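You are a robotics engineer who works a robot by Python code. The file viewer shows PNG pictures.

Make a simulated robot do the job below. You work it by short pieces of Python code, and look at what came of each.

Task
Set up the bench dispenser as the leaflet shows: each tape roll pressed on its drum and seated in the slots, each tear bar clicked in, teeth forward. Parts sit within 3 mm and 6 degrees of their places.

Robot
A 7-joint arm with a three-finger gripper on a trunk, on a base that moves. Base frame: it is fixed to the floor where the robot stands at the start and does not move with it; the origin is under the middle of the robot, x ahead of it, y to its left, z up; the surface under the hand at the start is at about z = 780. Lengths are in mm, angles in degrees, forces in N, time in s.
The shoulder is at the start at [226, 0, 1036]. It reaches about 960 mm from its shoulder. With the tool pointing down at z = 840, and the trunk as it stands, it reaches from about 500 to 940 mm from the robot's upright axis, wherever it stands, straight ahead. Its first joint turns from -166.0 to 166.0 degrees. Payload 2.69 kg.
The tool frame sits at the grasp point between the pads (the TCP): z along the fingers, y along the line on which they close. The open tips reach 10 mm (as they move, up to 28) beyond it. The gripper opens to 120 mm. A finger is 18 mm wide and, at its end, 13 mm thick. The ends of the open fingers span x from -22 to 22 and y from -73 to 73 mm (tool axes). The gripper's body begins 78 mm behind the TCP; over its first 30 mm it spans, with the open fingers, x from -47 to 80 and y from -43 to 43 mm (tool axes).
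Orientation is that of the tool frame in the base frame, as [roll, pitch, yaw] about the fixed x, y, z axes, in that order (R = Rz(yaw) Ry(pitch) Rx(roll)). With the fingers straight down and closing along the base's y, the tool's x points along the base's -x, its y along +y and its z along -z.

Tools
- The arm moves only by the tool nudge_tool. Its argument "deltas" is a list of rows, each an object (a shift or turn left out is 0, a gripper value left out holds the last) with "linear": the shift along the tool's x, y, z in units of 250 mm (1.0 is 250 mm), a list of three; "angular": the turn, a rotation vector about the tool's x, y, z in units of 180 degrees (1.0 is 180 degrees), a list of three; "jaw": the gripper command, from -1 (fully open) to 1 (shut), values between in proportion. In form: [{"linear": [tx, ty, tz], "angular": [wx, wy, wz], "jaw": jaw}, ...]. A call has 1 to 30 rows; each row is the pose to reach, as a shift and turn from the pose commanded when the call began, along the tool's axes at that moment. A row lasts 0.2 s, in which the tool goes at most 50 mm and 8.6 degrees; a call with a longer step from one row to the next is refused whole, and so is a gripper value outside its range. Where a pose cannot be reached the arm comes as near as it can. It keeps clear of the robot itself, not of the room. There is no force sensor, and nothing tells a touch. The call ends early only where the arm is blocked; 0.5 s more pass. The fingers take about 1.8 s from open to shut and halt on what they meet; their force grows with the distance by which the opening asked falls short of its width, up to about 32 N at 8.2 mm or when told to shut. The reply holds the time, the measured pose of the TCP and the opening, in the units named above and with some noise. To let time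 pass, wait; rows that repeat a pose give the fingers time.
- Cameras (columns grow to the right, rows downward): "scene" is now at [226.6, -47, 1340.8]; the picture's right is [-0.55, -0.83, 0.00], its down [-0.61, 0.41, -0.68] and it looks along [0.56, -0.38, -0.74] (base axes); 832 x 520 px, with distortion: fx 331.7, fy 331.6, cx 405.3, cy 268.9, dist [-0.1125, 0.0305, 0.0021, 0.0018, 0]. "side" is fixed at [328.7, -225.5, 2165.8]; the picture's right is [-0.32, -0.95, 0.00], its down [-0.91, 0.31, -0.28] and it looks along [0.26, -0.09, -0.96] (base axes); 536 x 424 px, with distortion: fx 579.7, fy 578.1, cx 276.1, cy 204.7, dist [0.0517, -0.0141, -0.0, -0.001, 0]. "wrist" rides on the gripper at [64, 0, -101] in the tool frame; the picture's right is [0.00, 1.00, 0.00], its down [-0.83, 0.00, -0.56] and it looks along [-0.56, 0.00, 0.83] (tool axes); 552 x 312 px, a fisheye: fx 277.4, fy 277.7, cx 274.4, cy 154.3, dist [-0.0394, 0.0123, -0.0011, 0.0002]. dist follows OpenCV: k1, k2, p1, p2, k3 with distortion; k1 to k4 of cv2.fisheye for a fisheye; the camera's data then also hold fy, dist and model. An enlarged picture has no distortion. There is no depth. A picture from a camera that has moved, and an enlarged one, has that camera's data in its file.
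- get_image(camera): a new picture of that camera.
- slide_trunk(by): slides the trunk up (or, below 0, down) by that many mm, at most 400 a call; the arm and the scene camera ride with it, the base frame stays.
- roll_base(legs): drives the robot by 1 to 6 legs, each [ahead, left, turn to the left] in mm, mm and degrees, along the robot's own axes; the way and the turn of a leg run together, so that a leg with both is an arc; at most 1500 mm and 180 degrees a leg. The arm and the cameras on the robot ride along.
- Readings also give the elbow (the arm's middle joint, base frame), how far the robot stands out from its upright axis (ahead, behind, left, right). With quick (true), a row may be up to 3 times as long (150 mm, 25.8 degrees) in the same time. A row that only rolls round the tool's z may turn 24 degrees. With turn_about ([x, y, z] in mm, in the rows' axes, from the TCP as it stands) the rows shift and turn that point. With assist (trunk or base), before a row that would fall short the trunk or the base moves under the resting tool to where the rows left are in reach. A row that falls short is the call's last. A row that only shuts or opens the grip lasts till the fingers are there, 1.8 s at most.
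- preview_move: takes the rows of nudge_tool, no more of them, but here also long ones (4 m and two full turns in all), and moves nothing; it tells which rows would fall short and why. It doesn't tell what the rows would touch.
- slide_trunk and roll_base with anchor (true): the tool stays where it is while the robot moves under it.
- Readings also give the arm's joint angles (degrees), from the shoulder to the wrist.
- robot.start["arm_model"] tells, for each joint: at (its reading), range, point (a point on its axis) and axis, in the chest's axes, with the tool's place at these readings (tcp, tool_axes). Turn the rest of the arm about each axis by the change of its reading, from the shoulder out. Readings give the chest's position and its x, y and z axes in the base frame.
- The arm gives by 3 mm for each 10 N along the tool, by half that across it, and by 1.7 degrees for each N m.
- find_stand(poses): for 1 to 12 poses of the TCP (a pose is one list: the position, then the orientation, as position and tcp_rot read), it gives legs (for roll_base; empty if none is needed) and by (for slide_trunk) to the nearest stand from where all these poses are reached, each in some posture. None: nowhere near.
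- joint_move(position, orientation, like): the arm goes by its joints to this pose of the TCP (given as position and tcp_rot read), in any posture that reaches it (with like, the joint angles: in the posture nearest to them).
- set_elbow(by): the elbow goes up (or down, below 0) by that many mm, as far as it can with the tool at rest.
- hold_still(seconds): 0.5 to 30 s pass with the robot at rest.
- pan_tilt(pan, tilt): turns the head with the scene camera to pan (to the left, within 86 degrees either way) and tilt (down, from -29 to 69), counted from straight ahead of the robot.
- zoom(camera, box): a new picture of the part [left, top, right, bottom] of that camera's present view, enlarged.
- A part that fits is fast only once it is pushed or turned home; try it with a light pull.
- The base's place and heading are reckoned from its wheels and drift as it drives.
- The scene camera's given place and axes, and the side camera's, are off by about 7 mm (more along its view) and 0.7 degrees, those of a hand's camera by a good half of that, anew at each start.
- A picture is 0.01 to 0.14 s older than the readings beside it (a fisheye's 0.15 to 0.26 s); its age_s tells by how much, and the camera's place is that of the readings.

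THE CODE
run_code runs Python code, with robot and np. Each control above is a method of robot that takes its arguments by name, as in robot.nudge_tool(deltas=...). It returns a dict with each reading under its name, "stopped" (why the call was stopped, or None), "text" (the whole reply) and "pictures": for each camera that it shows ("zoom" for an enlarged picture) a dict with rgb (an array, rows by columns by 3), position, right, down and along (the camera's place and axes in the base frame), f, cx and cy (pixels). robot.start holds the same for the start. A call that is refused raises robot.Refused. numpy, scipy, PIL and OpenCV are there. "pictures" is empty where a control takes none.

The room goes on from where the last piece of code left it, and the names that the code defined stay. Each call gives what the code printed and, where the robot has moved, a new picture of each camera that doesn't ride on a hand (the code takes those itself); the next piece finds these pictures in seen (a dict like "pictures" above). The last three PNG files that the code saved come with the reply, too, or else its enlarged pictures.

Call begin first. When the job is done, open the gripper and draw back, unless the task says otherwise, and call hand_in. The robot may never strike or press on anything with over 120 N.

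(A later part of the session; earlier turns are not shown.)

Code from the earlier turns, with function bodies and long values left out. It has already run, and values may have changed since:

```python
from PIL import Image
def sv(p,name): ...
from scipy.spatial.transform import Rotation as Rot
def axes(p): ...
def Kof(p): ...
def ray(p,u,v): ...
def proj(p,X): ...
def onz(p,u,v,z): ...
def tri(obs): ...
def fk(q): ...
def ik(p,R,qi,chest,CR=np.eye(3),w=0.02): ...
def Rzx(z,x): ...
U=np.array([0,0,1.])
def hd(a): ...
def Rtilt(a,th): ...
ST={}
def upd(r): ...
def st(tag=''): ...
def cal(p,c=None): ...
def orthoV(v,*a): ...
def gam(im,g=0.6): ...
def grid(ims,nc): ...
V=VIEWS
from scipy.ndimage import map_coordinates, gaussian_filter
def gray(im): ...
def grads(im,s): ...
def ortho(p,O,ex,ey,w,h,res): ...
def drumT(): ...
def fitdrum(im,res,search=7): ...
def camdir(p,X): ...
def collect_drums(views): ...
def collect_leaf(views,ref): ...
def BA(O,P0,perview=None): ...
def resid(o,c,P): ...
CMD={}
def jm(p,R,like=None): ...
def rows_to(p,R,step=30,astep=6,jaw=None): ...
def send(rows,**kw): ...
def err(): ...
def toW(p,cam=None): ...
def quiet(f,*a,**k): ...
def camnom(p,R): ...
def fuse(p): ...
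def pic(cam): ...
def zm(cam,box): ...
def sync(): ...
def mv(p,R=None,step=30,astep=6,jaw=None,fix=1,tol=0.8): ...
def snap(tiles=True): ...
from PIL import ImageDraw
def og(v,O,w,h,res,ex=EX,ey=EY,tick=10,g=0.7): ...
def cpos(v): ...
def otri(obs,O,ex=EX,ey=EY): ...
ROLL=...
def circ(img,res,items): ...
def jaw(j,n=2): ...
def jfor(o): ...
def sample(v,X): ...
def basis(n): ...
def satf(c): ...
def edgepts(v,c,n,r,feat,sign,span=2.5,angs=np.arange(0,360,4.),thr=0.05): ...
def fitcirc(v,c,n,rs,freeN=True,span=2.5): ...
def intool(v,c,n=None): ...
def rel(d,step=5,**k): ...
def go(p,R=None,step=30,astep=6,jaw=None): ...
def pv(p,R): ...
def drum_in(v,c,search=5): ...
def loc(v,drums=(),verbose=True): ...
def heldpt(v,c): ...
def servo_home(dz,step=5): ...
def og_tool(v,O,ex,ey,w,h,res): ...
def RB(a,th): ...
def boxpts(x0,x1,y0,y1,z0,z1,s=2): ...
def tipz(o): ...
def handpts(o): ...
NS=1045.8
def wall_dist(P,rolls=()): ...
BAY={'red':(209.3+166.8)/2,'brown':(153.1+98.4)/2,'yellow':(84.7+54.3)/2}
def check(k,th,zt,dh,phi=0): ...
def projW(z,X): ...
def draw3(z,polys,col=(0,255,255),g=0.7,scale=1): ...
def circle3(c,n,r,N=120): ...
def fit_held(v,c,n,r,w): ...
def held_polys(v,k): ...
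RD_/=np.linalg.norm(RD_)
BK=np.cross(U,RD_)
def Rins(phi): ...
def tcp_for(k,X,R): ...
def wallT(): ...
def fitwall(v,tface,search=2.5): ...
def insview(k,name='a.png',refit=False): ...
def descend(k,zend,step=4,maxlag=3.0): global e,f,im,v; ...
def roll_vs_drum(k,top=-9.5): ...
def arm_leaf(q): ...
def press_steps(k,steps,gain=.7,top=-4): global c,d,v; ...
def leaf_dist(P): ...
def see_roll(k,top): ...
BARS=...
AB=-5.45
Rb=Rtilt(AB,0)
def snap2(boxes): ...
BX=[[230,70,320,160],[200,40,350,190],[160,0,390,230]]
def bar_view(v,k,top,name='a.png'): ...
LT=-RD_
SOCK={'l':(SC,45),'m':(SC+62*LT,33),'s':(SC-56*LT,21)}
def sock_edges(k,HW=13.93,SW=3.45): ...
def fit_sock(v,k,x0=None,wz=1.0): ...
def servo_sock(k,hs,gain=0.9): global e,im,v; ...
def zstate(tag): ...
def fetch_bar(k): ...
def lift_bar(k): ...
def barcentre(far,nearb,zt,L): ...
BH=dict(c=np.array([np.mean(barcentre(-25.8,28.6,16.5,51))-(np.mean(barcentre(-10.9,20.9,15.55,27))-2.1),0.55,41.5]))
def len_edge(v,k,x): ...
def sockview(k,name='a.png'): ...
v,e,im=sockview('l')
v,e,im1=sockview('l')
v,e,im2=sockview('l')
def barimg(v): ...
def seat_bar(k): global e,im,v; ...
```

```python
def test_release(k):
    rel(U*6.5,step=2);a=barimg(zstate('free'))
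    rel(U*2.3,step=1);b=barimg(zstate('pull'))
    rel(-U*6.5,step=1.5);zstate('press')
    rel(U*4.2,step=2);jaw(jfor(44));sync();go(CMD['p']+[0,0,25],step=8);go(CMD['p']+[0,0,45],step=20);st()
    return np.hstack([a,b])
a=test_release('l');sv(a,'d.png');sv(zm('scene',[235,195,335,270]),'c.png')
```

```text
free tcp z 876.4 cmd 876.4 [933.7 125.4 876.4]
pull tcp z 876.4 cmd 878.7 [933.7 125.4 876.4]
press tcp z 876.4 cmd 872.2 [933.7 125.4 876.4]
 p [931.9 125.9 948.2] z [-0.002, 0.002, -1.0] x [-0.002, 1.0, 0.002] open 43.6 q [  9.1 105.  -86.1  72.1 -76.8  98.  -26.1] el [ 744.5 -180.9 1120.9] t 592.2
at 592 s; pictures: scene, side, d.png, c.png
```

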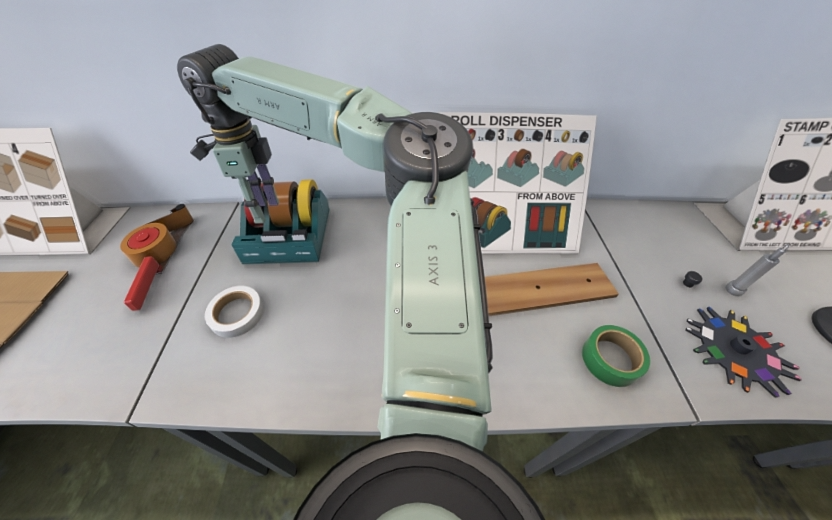

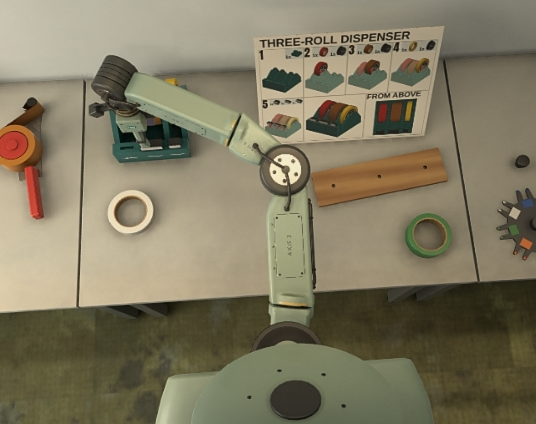

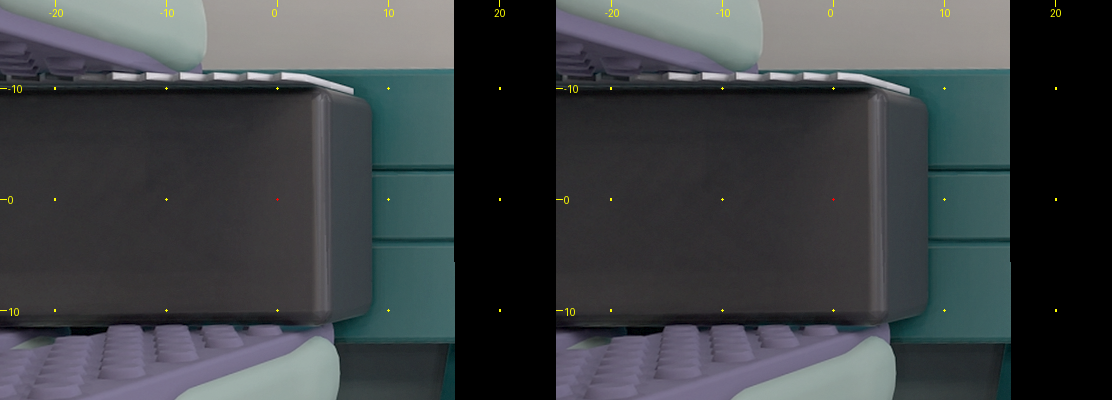

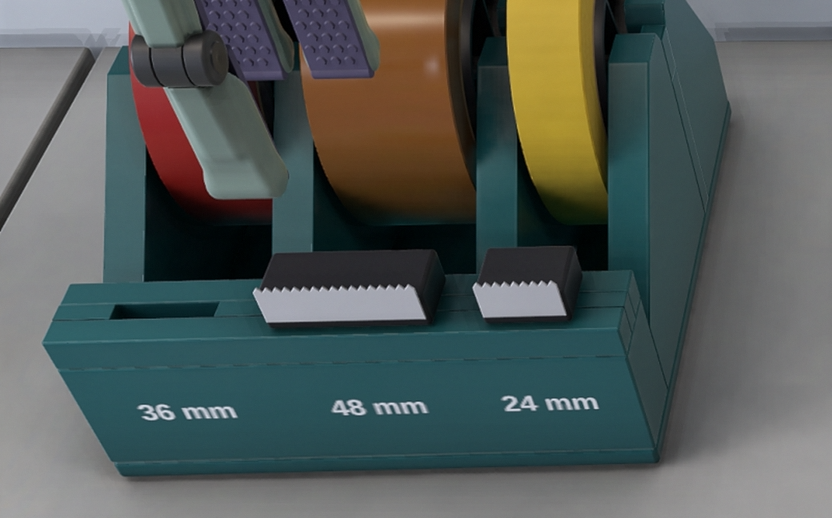

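```python
go([860,-20,950],Rtilt(45,0),astep=8);go([730,-185,930],Rb,astep=8);st();print(ST['chest'])
pv(BARS['m']['c']+[0,0,15],Rb)
for dz in (0,-60,-100,-130):
    q,e_=ik(BARS['m']['c']+[0,0,15],Rb,ST['q'],ST['chest']+[0,0,dz],ST['CR']);print(dz,q,round(e_,1),fk(q)[2][3]@ST['CR'].T+ST['chest']+[0,0,dz])
```

```text
p [ 731.6 -185.   930.6] z [0.003, -0.0, -1.0] x [0.996, -0.094, 0.003] open 43.6 q [ 75.6 109.8 -73.6 131.2 -64.8  88.5  63.2] el [ 510.9 -472.7 1158.6] t 595.9
[ 298.3 -155.1 1028.5]
would fall short: row 3 (row 3: joint 4 at its end (1 is at the shoulder); short by 16.0 mm and 0.0 degrees; the last pose is in reach with the trunk moved by -50.0 mm; with assist the robot looks for a place from which the rows are in reach)
0 [ 79.4 103.3 -86.3 146.  -77.8  81.6  71. ] 14.8 [ 494.7 -493.9 1113.8]
-60 [ 82.7 106.6 -73.6 146.  -67.   85.2  69.7] 3.5 [ 472.7 -491.6 1081. ]
-100 [ 84.  108.4 -66.1 144.  -60.2  88.3  68.4] 0.0 [ 463.  -488.3 1055.7]
-130 [ 84.2 109.4 -61.2 141.3 -55.8  91.4  67.6] 0.0 [ 460.4 -485.4 1034.3]
at 596 s; pictures: scene, side
```

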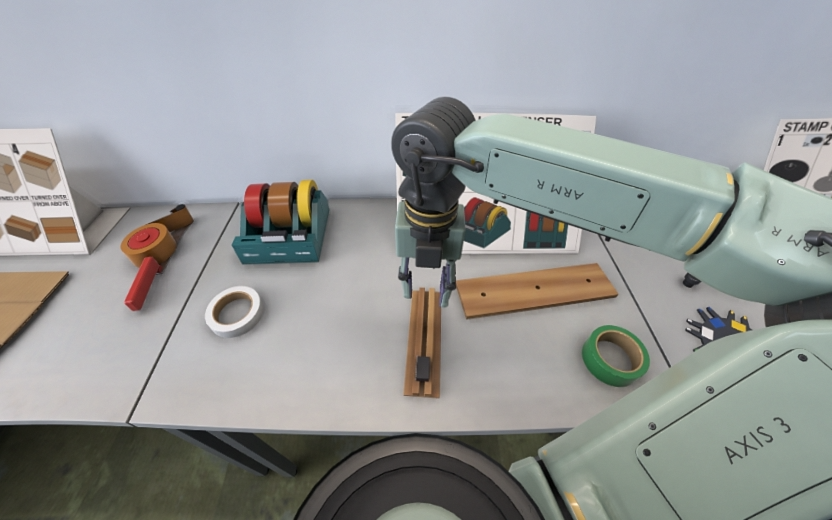

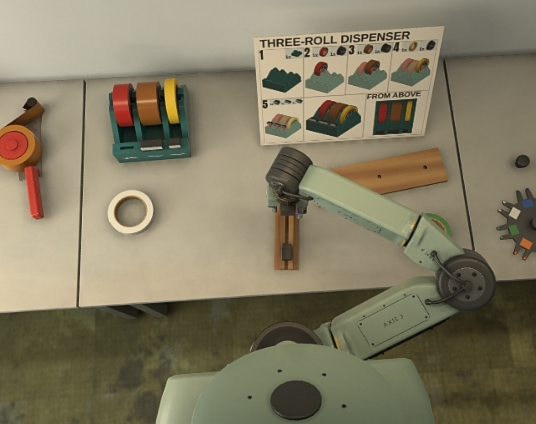

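```python
r=upd(robot.slide_trunk(by=-110,anchor=True));st();print(ST['chest']);sync()
k='m';g=BARS[k]['c']+hd(AB)*0.8+hd(AB-90)*0.3
pv(g+[0,0,15],Rb)
mv(g+[0,0,60],Rb,step=20);mv(g+[0,0,25],Rb,step=8,tol=.6);mv(g+[0,0,15],Rb,step=4,tol=.6);st()
v=snap2(BX);zt=v['raw']['ep'][2]-812.2;print(zt)
sv(bar_view(v,k,zt),'a.png');sv(v['raw'],'b.png')
```

```text
p [ 731.4 -184.8  930.9] z [0.003, -0.0, -1.0] x [0.996, -0.094, 0.003] open 43.6 q [ 75.6 115.9 -60.9 120.8 -52.8  98.7  59.8] el [ 501.5 -453.9 1090.1] t 597.9
[ 297.6 -156.7  917.5]
every row is in reach
 p [ 654.4 -181.3  826.7] z [-0.002, -0.002, -1.0] x [0.996, -0.092, -0.002] open 43.6 q [ 83.8 109.4 -65.  142.8 -58.6  88.8  67.7] el [ 463.5 -486.6 1053.1] t 603.2
14.678757452963055
at 604 s; pictures: scene, side, a.png, b.png
```

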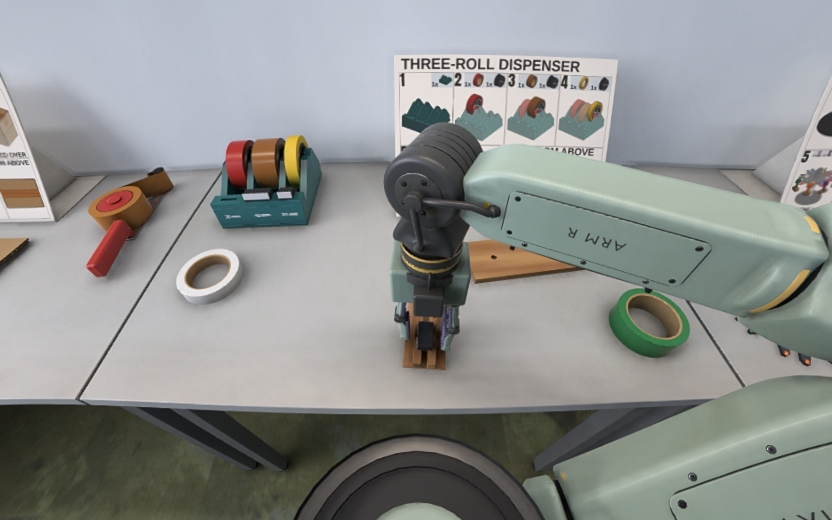

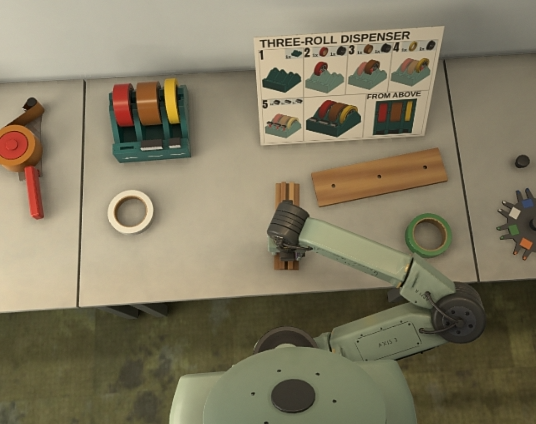

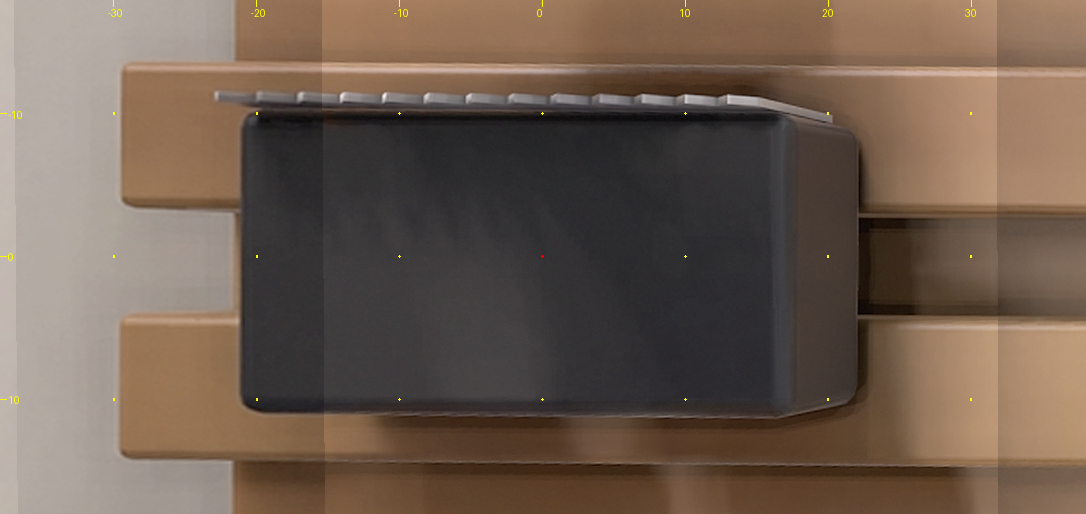

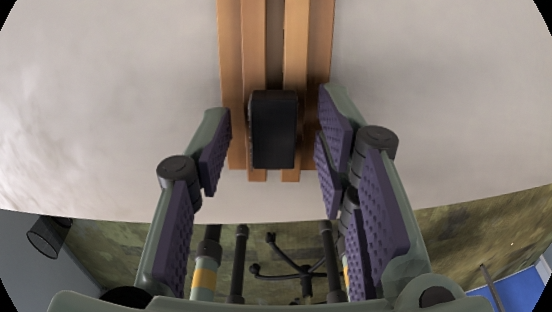

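```python
vb,zt=lift_bar('m')
go([760,-100,950]);r=upd(robot.slide_trunk(by=110,anchor=True));st();print(ST['chest']);sync()
vb=snap2(BX);sv(og_tool(vb,[0,0,15.55],[1,0,0],[0,1,0],66,30,0.05),'a.png')
```

```text
closed p [ 654.4 -181.3  826.7] z [-0.002, -0.002, -1.0] x [0.996, -0.092, -0.002] open 22.9 q [ 83.8 109.4 -65.  142.8 -58.6  88.8  67.7] el [ 463.5 -486.6 1053.1] t 605.7
[-0.24, 0.17, -0.5, -0.09, 0.11, 0.15]
14.677918919240255
 p [762.7 -97.7 951.6] z [0.004, 0.007, -1.0] x [0.866, 0.5, 0.007] open 22.9 q [ 57.4 108.7 -72.9 123.8 -65.1  92.6  39.6] el [ 606.8 -421.6 1149.9] t 614.7
[ 297.6 -155.7 1028.5]
at 615 s; pictures: scene, side, a.png
```

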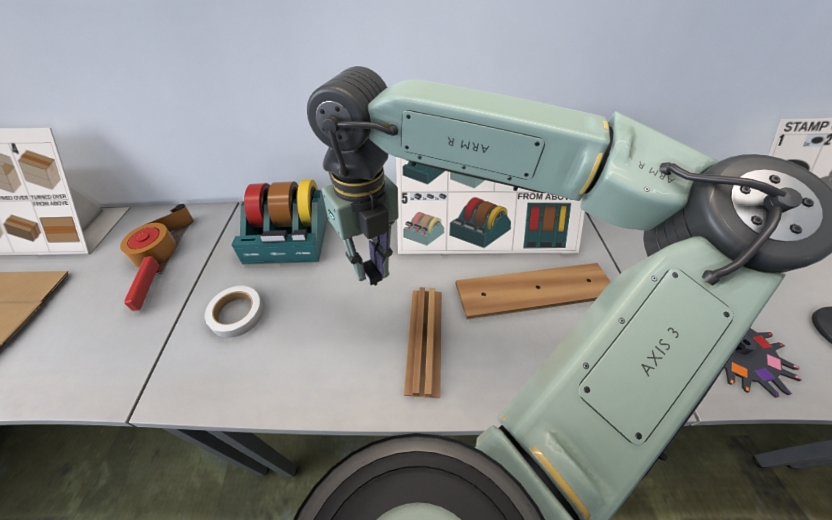

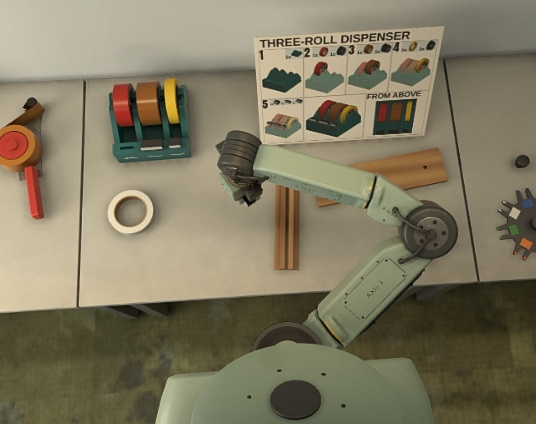

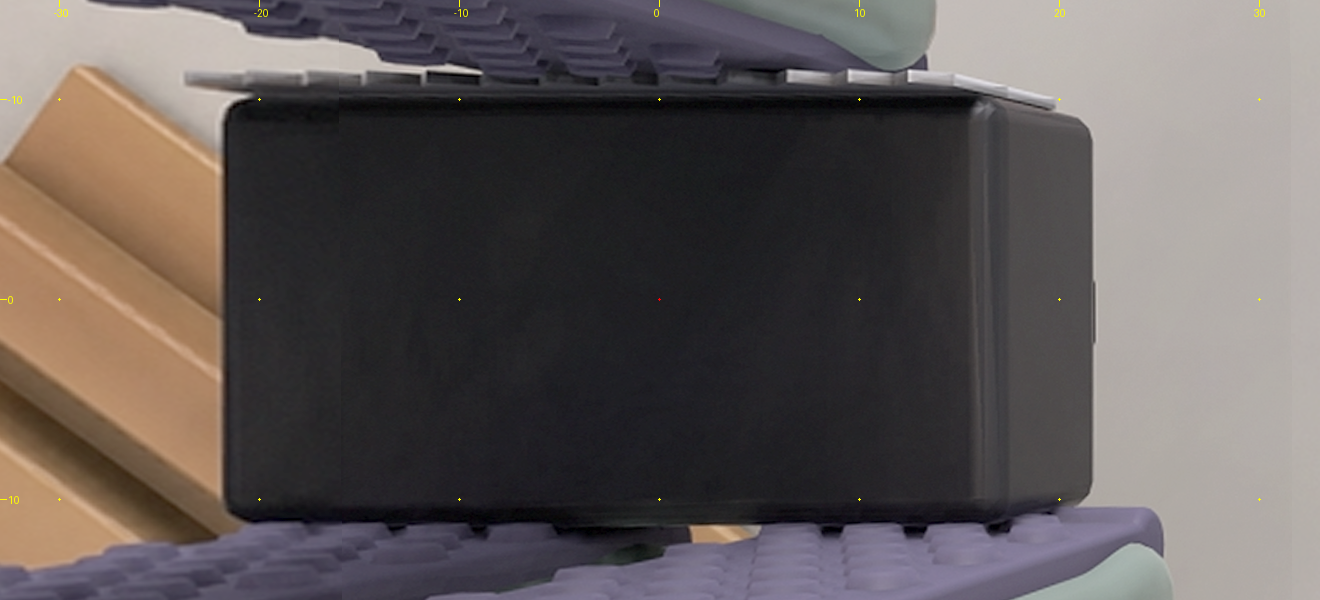

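```python
best=min((abs(np.subtract(*barcentre(-21.8,21.65,z_,39))),z_) for z_ in np.arange(13,18,.1));zt=best[1];print(zt,barcentre(-21.8,21.65,zt,39))
BH=dict(c=np.array([np.mean(barcentre(-21.8,21.65,zt,39)),0.55,zt+24.6]));print(BH)
Rs=Rtilt(90.05,0)
go([880,130,960],Rs)
mv(SOCK['m'][0]+[0,0,25]-Rs@BH['c'],Rs,step=20);st()
v,e,im=sockview('m');servo_sock('m',[8,4,2],0.8)
```

```text
16.29999999999999 (np.float64(-3.3615147314038154), np.float64(-3.3559823136625972))
{'c': array([-3.4,  0.6, 40.9])}
 p [932.5 189.7 912.9] z [0.002, 0.005, -1.0] x [0.003, 1.0, 0.005] open 22.9 q [ -0.7 102.  -88.9  63.9 -79.6  96.  -24.9] el [ 749.1 -118.  1101.5] t 619.6
tongue above 25.92 | need left -0.26 back 0.96 | lag 1.0 | far -0.50 near -0.54 fit [-0.4, 0.34, 0.05, -0.04] (58, 0.013) yaw 0.66
tongue above 6.83 | need left 0.44 back -0.27 | lag -0.2 | far -0.14 near -0.22 fit [-0.09, 0.02, 0.08, 0.15] (58, 0.023) yaw 0.66
tongue above 3.74 | need left 1.83 back -1.38 | lag -0.0 | far 2.34 near -0.42 fit [-1.44, -0.26, 0.46, -0.15] (54, 0.207) yaw 0.68
tongue above 1.89 | need left 1.09 back 0.07 | lag -0.7 | far 2.30 near -0.26 fit [-0.4, 1.78, -0.12, 0.75] (57, 0.028) yaw 0.59
at 624 s; pictures: scene, side, a.png
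```

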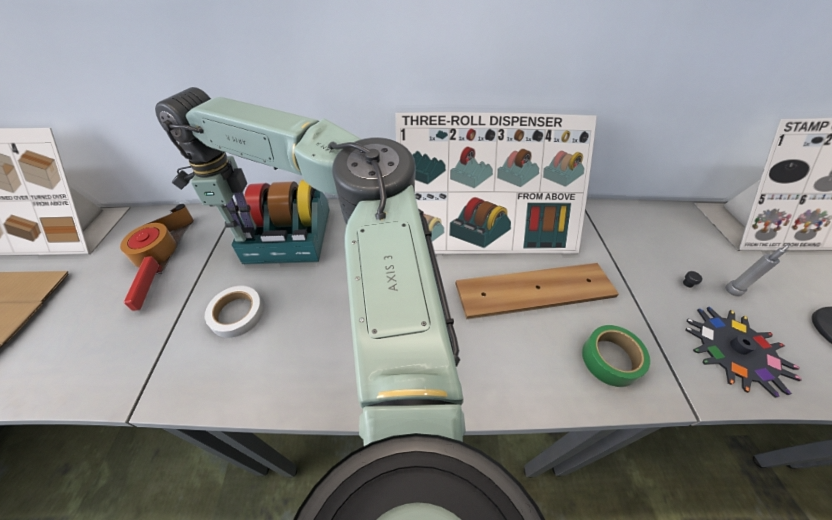

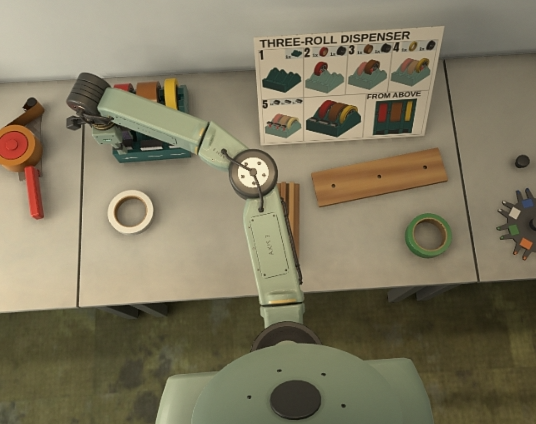

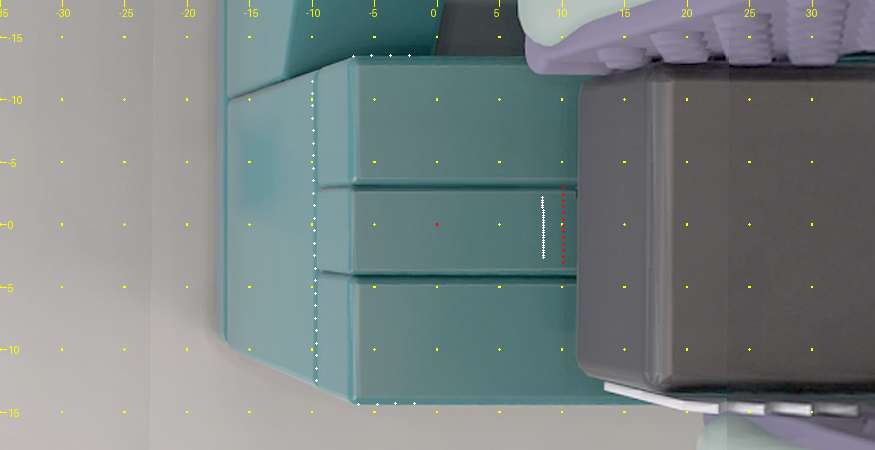

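```python
def len_edge(v,k,x):
    c,L=SOCK[k];u0=34.75;s=np.arange(-2,2.01,.04);w=np.arange(-11,11.1,.5)
    P=c+x[1]*BK+(u0+s)[None,:,None]*LT+w[:,None,None]*BK
    C=np.nanmean(sample(v,P.reshape(-1,3)).reshape(len(w),-1,3),0)
    g=-gaussian_filter(C[:,0],3,order=1,mode='nearest')
    s2=np.arange(-3.5,3.51,.04);P=c+x[1]*BK+(L/2+s2)[None,:,None]*LT+np.arange(-2,2.1,.25)[:,None,None]*BK
    C2=np.nanmean(sample(v,P.reshape(-1,3)).reshape(17,-1,3),0);g2=gaussian_filter(C2[:,1]-C2[:,0],3,order=1,mode='nearest')
    return s[g.argmax()]+FOFF,s2[g2.argmax()]
def fit_sock(v,k,x0=None,wz=1.0):
    c,L=SOCK[k];x=np.array([0,0,0,-0.1]);s=np.arange(-3,3.01,.04);ws=[]
    for w0 in (-13.93,13.93):
        P=c+(w0+s)[None,:,None]*BK+np.arange(26,32.1,.5)[:,None,None]*LT
        C=np.nanmean(sample(v,P.reshape(-1,3)).reshape(13,-1,3),0)
        ws.append(s[np.linalg.norm(gaussian_filter(np.sqrt(C),(3,0),order=(1,0),mode='nearest'),axis=1).argmax()])
    x[1]=np.mean(ws);E=sock_edges(k);X=c+x[1]*BK
    return X,x,tuple(np.round(ws,2).tolist()),X+E[:,:1]*LT+E[:,1:2]*BK
FOFF=0
d_=[]
for w in V[-4:]:
    f_=fit_sock(w,'m');le=len_edge(w,'m',f_[1]);print(f_[1].round(2).tolist(),f_[2],np.round(le,2).tolist());d_.append(le[1]-le[0])
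FOFF=np.mean(d_[:2]);print(FOFF)
v,e,im=sockview('m')
for i in range(4):
    if abs(e@LT)<.35 and abs(e@BK)<.6 and -e[2]<2: break
    servo_sock('m',[1.5],0.75)
```

```text
[0.0, 0.38, 0.0, -0.1] (0.36, 0.4) [1.72, -0.54]
[0.0, -0.06, 0.0, -0.1] (-0.08, -0.04) [-0.28, -0.22]
[0.0, -0.18, 0.0, -0.1] (-0.24, -0.12) [-0.48, -0.42]
[0.0, 1.34, 0.0, -0.1] (1.32, 1.36) [-0.6, -0.26]
-1.0999999999999996
tongue above 1.82 | need left -2.91 back -0.35 | lag -0.7 | far -1.70 near -0.26 fit [0.0, 1.36, 0.0, -0.1] (1.36, 1.36) yaw 0.59
tongue above 1.39 | need left -1.39 back 0.31 | lag -0.8 | far -1.22 near -0.02 fit [0.0, 0.82, 0.0, -0.1] (0.84, 0.8) yaw 0.65
tongue above 2.86 | need left 2.99 back 0.37 | lag 0.6 | far 0.70 near -0.70 fit [0.0, 1.4, 0.0, -0.1] (1.36, 1.44) yaw 0.66
tongue above 1.23 | need left -2.26 back 0.34 | lag 0.3 | far -1.78 near -0.66 fit [0.0, 0.8, 0.0, -0.1] (0.76, 0.84) yaw 0.63
tongue above 1.19 | need left 1.45 back -0.69 | lag -0.0 | far 0.86 near -0.66 fit [0.0, 0.4, 0.0, -0.1] (0.36, 0.44) yaw 0.60
at 629 s; pictures: scene, side, a.png
```

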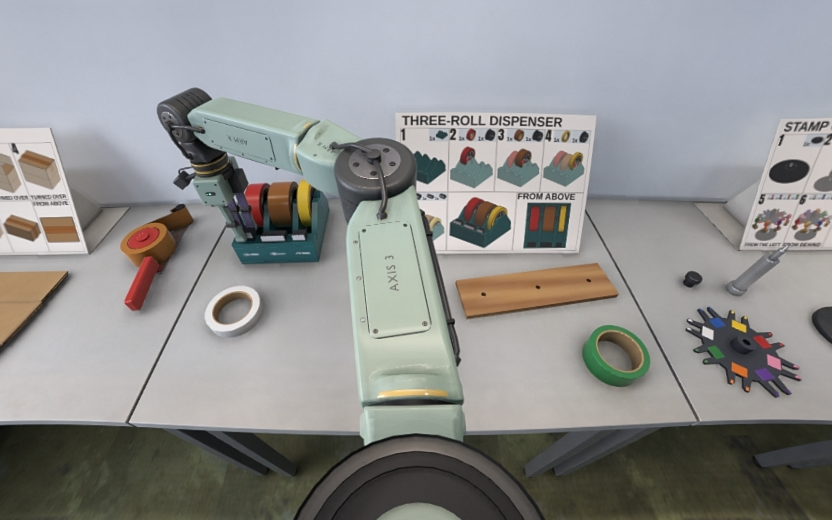

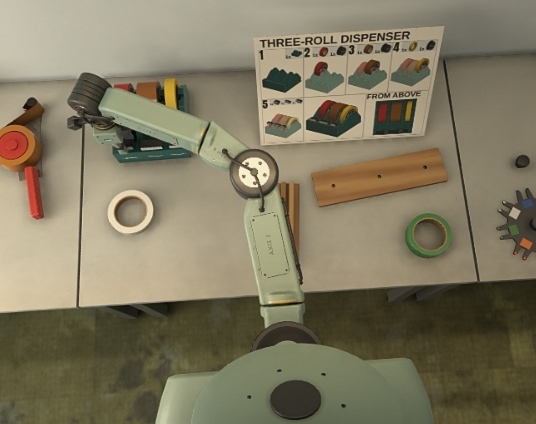

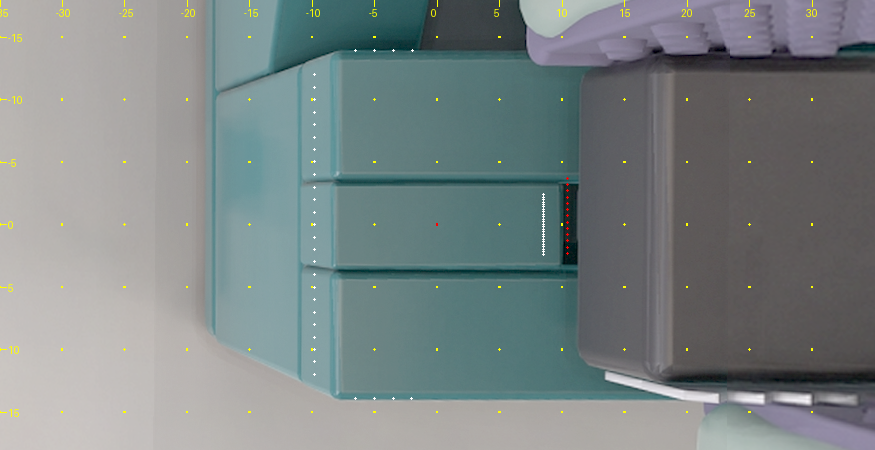

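```python
le0=len_edge
def len_edge(v,k,x):
    a,b=le0(v,k,x);return b,b
rel(-BK*0.4-U*2.5,step=1);v,e,im1=sockview('m')
rel(-U*2,step=1);v,e,im2=sockview('m')
sv(np.vstack([im1,im2]),'a.png')
```

```text
tongue above -0.21 | need left 0.45 back -0.07 | lag 1.1 | far -0.54 near -0.54 fit [0.0, 0.94, 0.0, -0.1] (0.92, 0.96) yaw 0.63
tongue above -1.78 | need left 0.09 back -0.50 | lag 1.5 | far -1.02 near -1.02 fit [0.0, 0.54, 0.0, -0.1] (0.48, 0.6) yaw 0.59
at 631 s; pictures: scene, side, a.png
```

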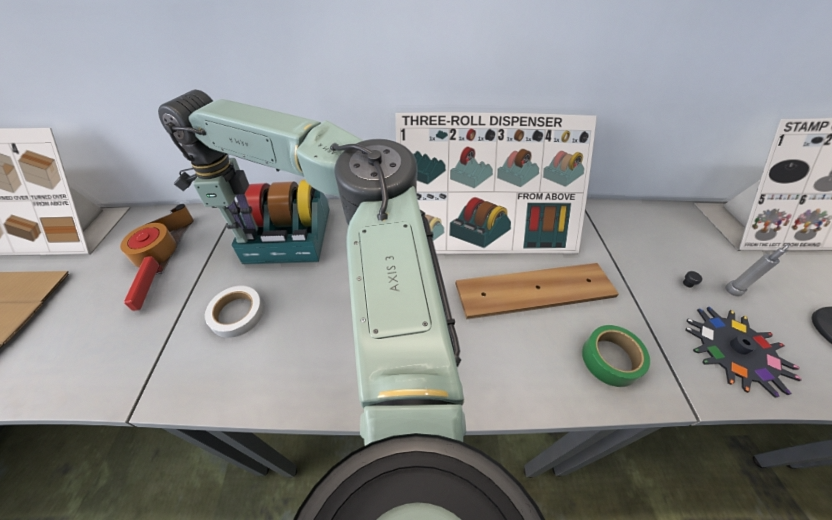

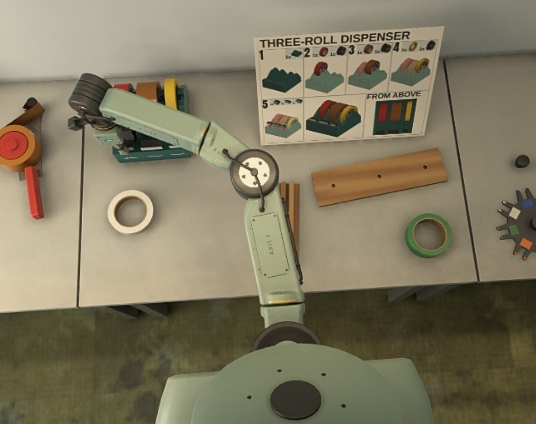

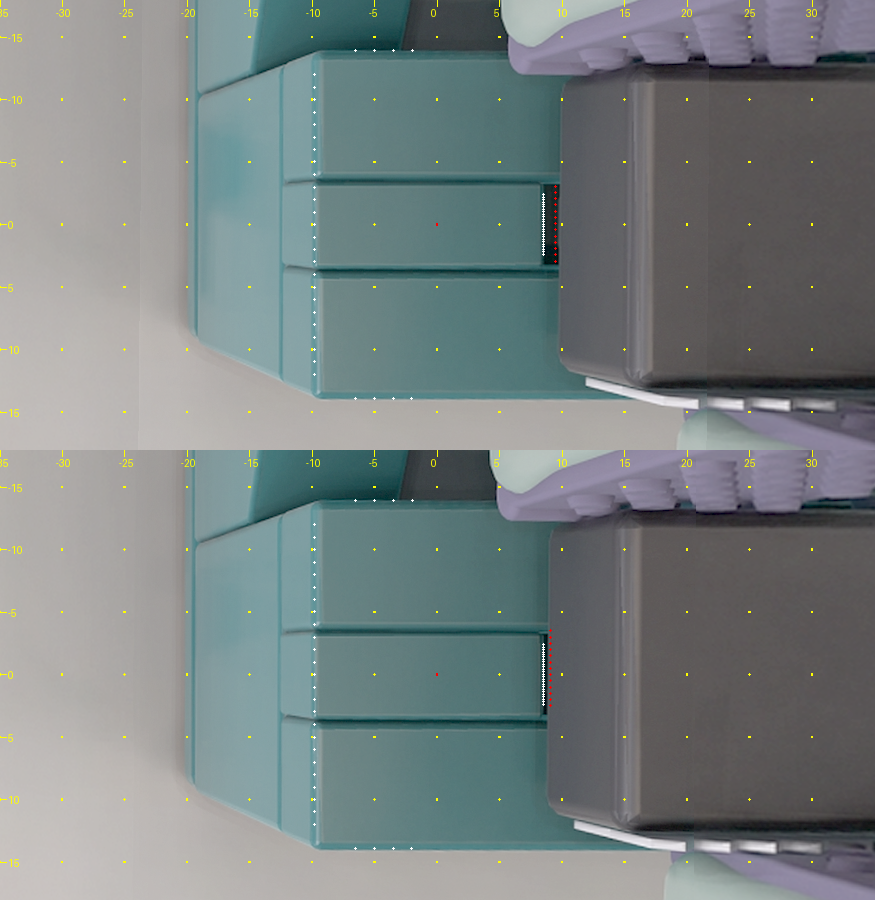

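```python
for i in range(7):
    rel(-U*2.5,step=1.25);v=zstate('down')
    if v['raw']['ep'][2]-CMD['p'][2]>6: break
sv(barimg(v),'a.png');sv(zm('scene',[215,195,315,270]),'c.png')
```

```text
down tcp z 882.0 cmd 881.3 [933.5 189.7 882. ]
down tcp z 879.0 cmd 878.8 [933.6 188.8 879. ]
down tcp z 877.6 cmd 876.3 [932.3 190.  877.6]
down tcp z 877.6 cmd 873.8 [932.7 190.3 877.6]
off by [-0.6  1.3  6.7]
down tcp z 877.6 cmd 871.3 [932.8 190.3 877.6]
at 637 s; pictures: scene, side, a.png, c.png
```

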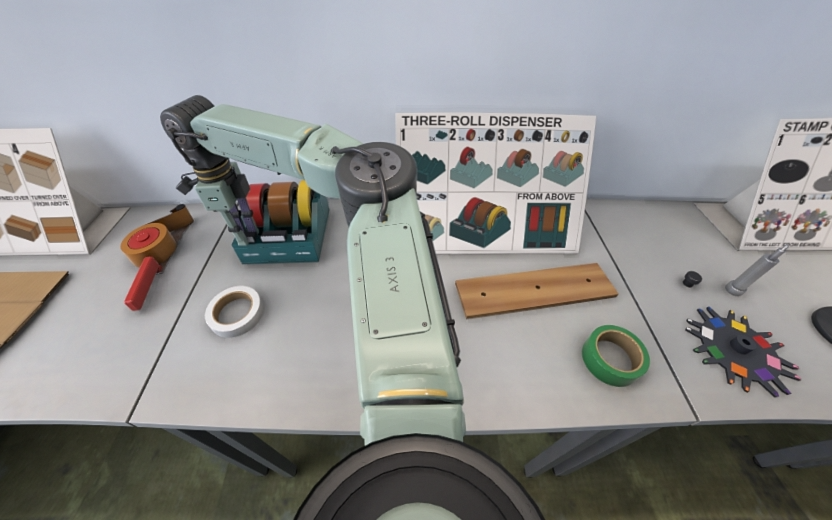

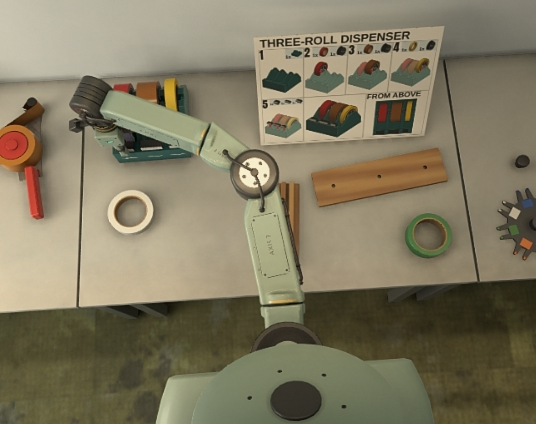

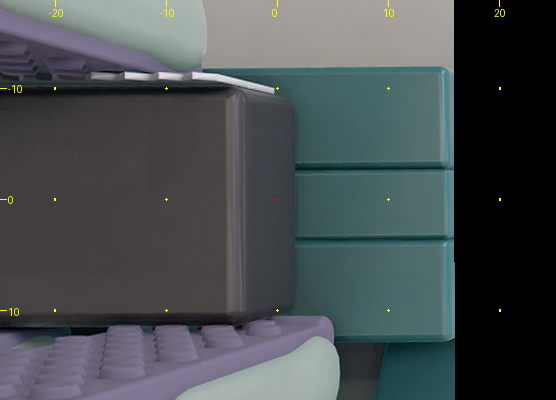

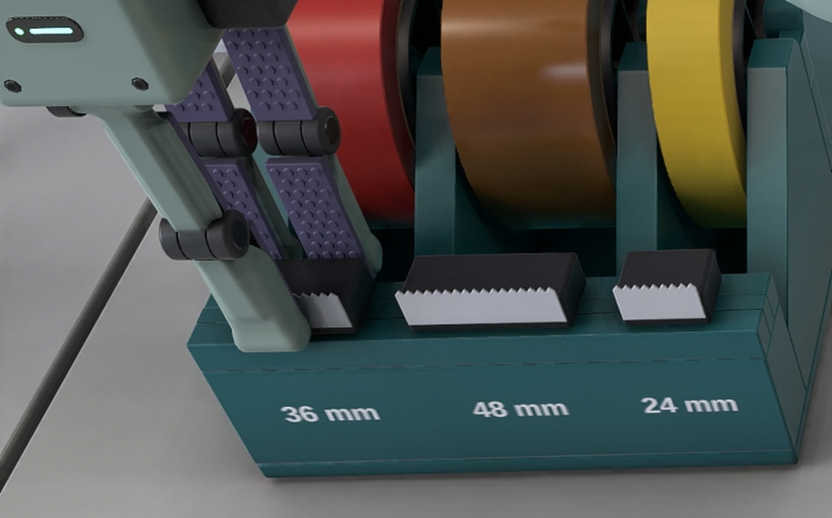

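```python
a=test_release('m');sv(a,'d.png')
go([880,60,1000],Rtilt(120,0))
sv(zm('scene',[220,170,345,275]),'c.png')
```

```text
free tcp z 876.9 cmd 877.8 [933.1 189.9 876.9]
pull tcp z 876.9 cmd 880.1 [932.9 189.8 876.9]
press tcp z 876.9 cmd 873.6 [932.9 189.7 876.9]
 p [933.4 188.5 948.7] z [-0.002, 0.005, -1.0] x [0.002, 1.0, 0.005] open 43.5 q [ -1.6 104.6 -87.7  61.  -78.1  98.8 -26.4] el [ 744.6 -113.8 1120.1] t 645.7
at 647 s; pictures: scene, side, d.png, c.png
```

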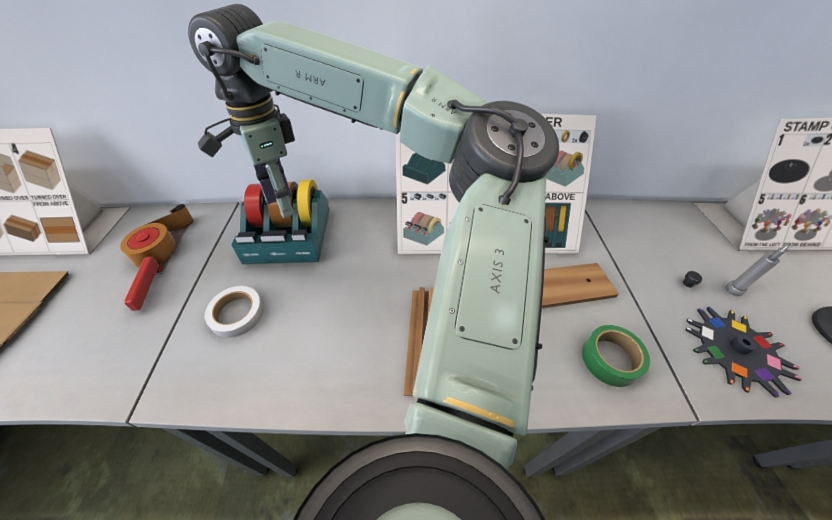

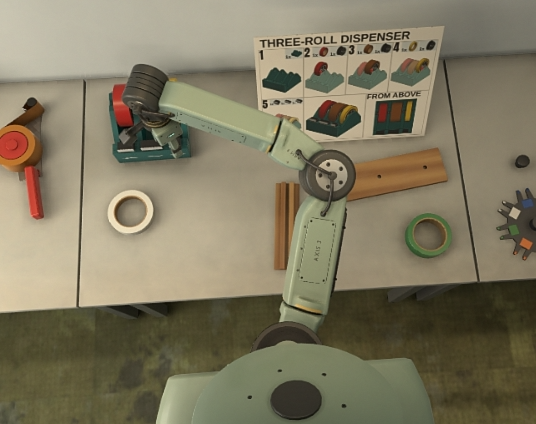

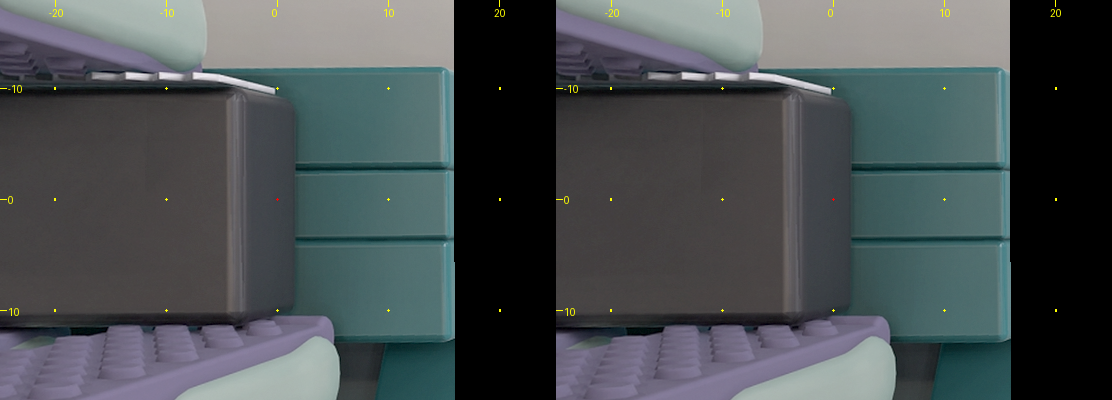

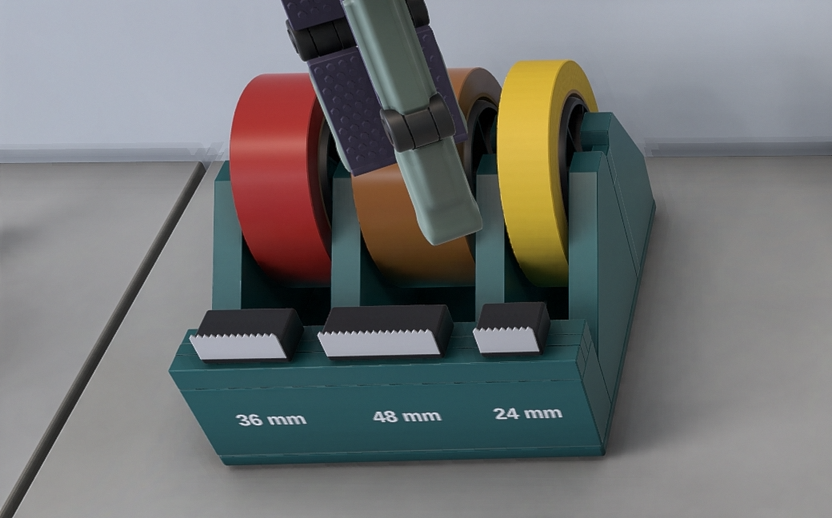

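```python
jaw(-1);sync()
ims=[];VF=[]
for tc in (209,153,85):
    R_=Rtilt(90.4,25);mv(np.array([1040,tc,1095])-R_@[64.9,1.3,-100.2],R_);v=snap2([[235,95,315,175],[190,50,360,220]]);VF.append(v)
    ims.append(og(v,[NS,tc,860],130,44,0.12,ex=BK,ey=RD_,tick=10,g=.5))
sv(np.vstack(ims),'a.png')
sv(og(VF[1],[NS-30,130,854],220,220,0.25,ex=RD_,ey=-BK,tick=20),'b.png')
# roll heights from their side-on silhouettes
for k,v in zip(('red','brown','yellow'),VF):
    o=cpos(v);s=np.arange(-70,70,.05);C=sample(v,np.array([NS,BAY[k],854])+s[:,None]*BK)
    g=np.linalg.norm(gaussian_filter(np.sqrt(np.nan_to_num(C)),(4,0),order=(1,0)),axis=1)
    a=s[(s<-50)&(s>-60)][g[(s<-50)&(s>-60)].argmax()];b=s[(s>50)&(s<60)][g[(s>50)&(s<60)].argmax()]
    D_=o[2]-854;a1=np.arctan((NS+a-o[0])/D_);b1=np.arctan((NS+b-o[0])/D_);dist=ROLL[k]['r']/np.sin((b1-a1)/2);m=(a1+b1)/2
    print(k,round(a,2),round(b,2),'axle n %.1f z %.1f'%(o[0]+dist*np.sin(m),o[2]-dist*np.cos(m)))
```

```text
red -53.05 53.55 axle n 1045.8 z 853.0
brown -54.55 54.45 axle n 1045.5 z 854.7
yellow -55.25 57.8 axle n 1046.7 z 854.1
at 656 s; pictures: scene, side, a.png, b.png
```

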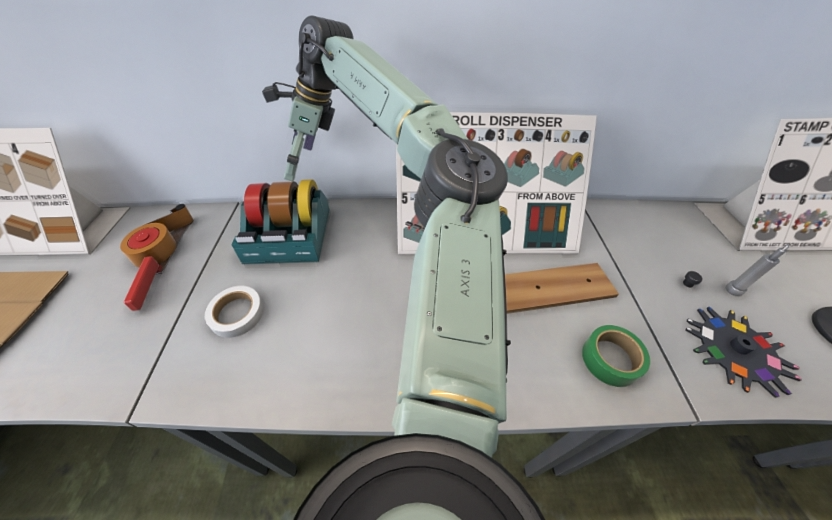

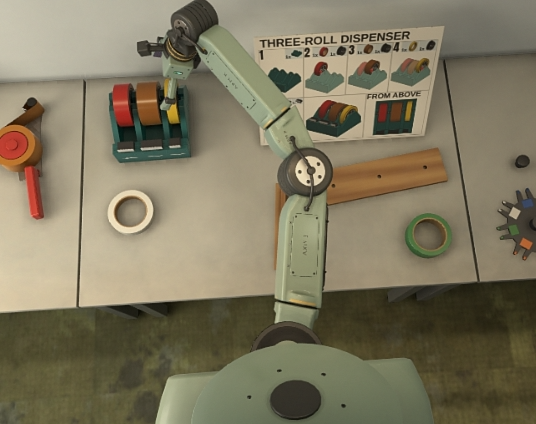

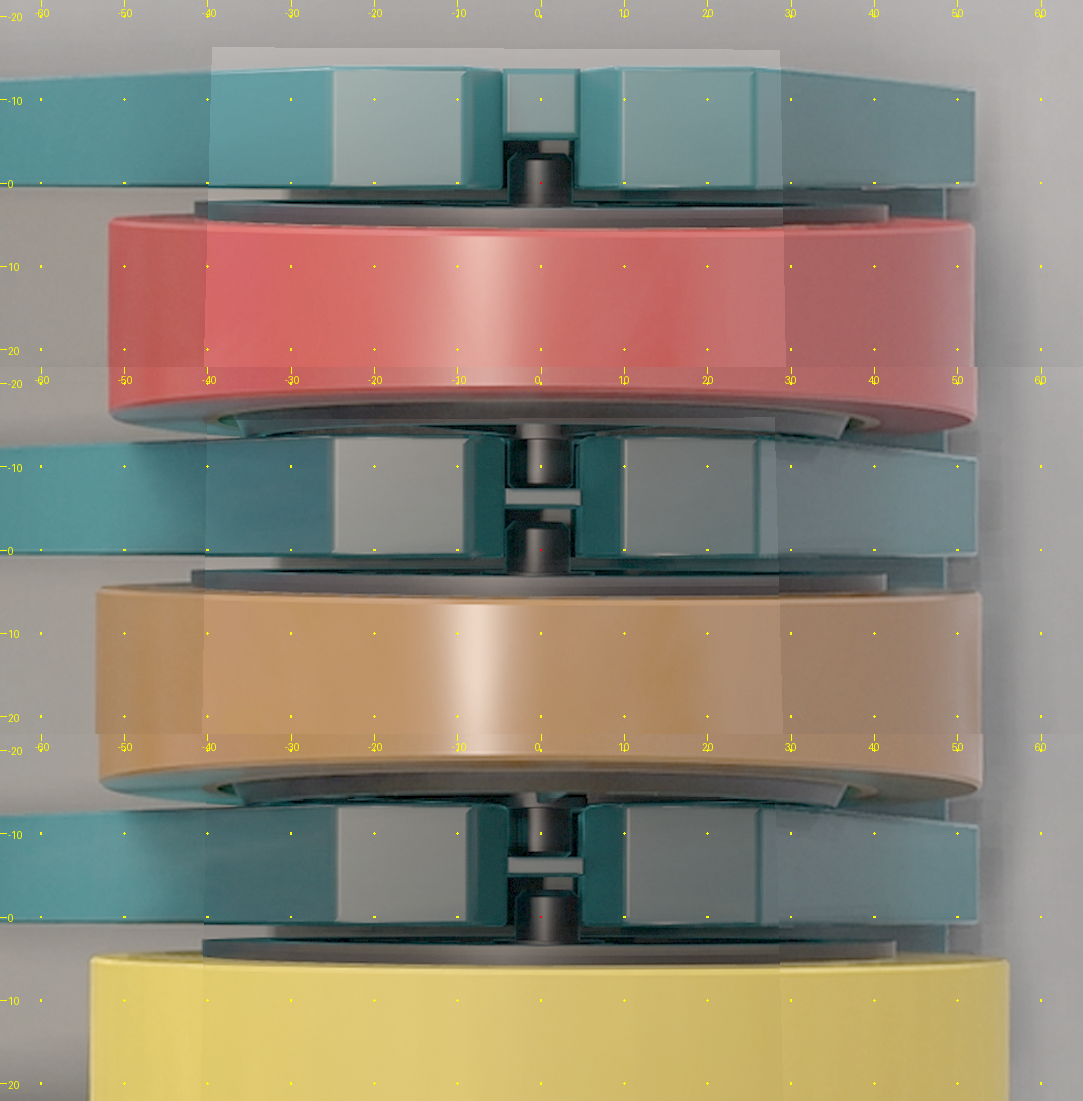

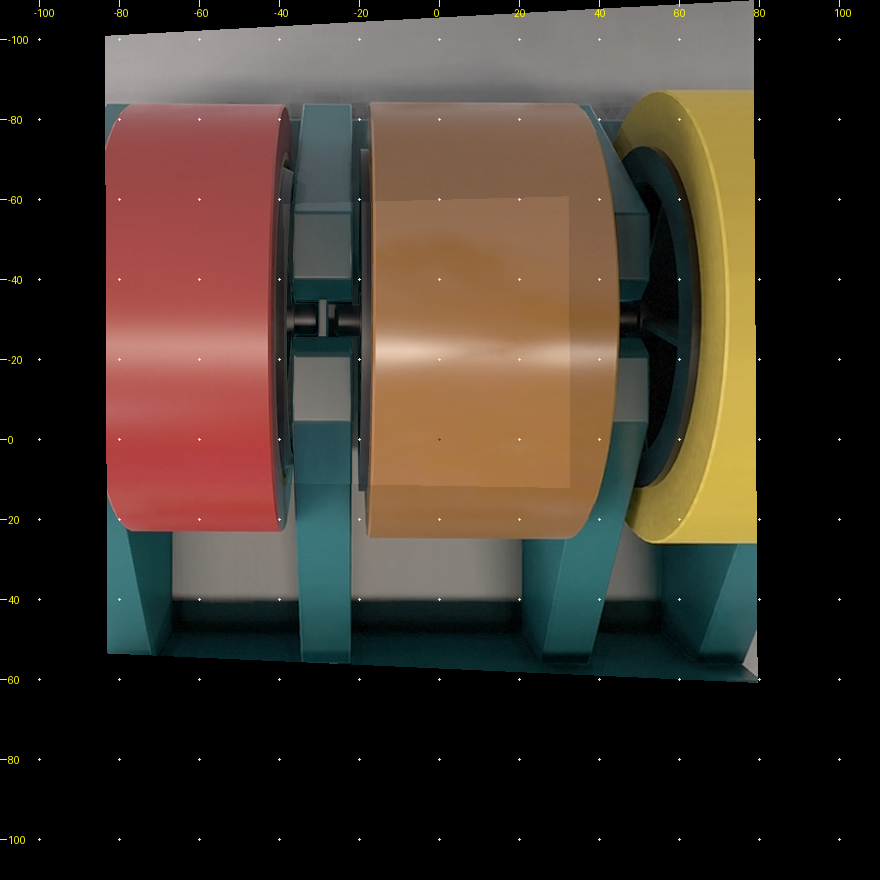

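```python
go([900,40,1050],Rtilt(90,0));go([720,-300,1080],Rtilt(90,0));go([640,-520,1080],Rtilt(90,0));st()
upd(robot.hold_still(seconds=2))
sv(zm('scene',[220,165,345,275]),'c.png')
a=robot.start['pictures']['side']['rgb'];b=robot.get_image(camera='side')['pictures']['side']['rgb']
sv(np.hstack([a[:320],b[:320]]),'a.png')
sv(zm('side',[95,70,205,170]),'b.png')
```

```text
off by [ 1.5 -1.9  6.3]
 p [ 641.5 -521.9 1086.3] z [0.005, -0.002, -1.0] x [0.0, 1.0, -0.002] open 119.8 q [108.6 109.4 -61.6  97.5 -65.  113.3 -91.3] el [ 319.1 -482.6 1162.6] t 662.4
at 664 s; pictures: scene, side, c.png, a.png, b.png
```

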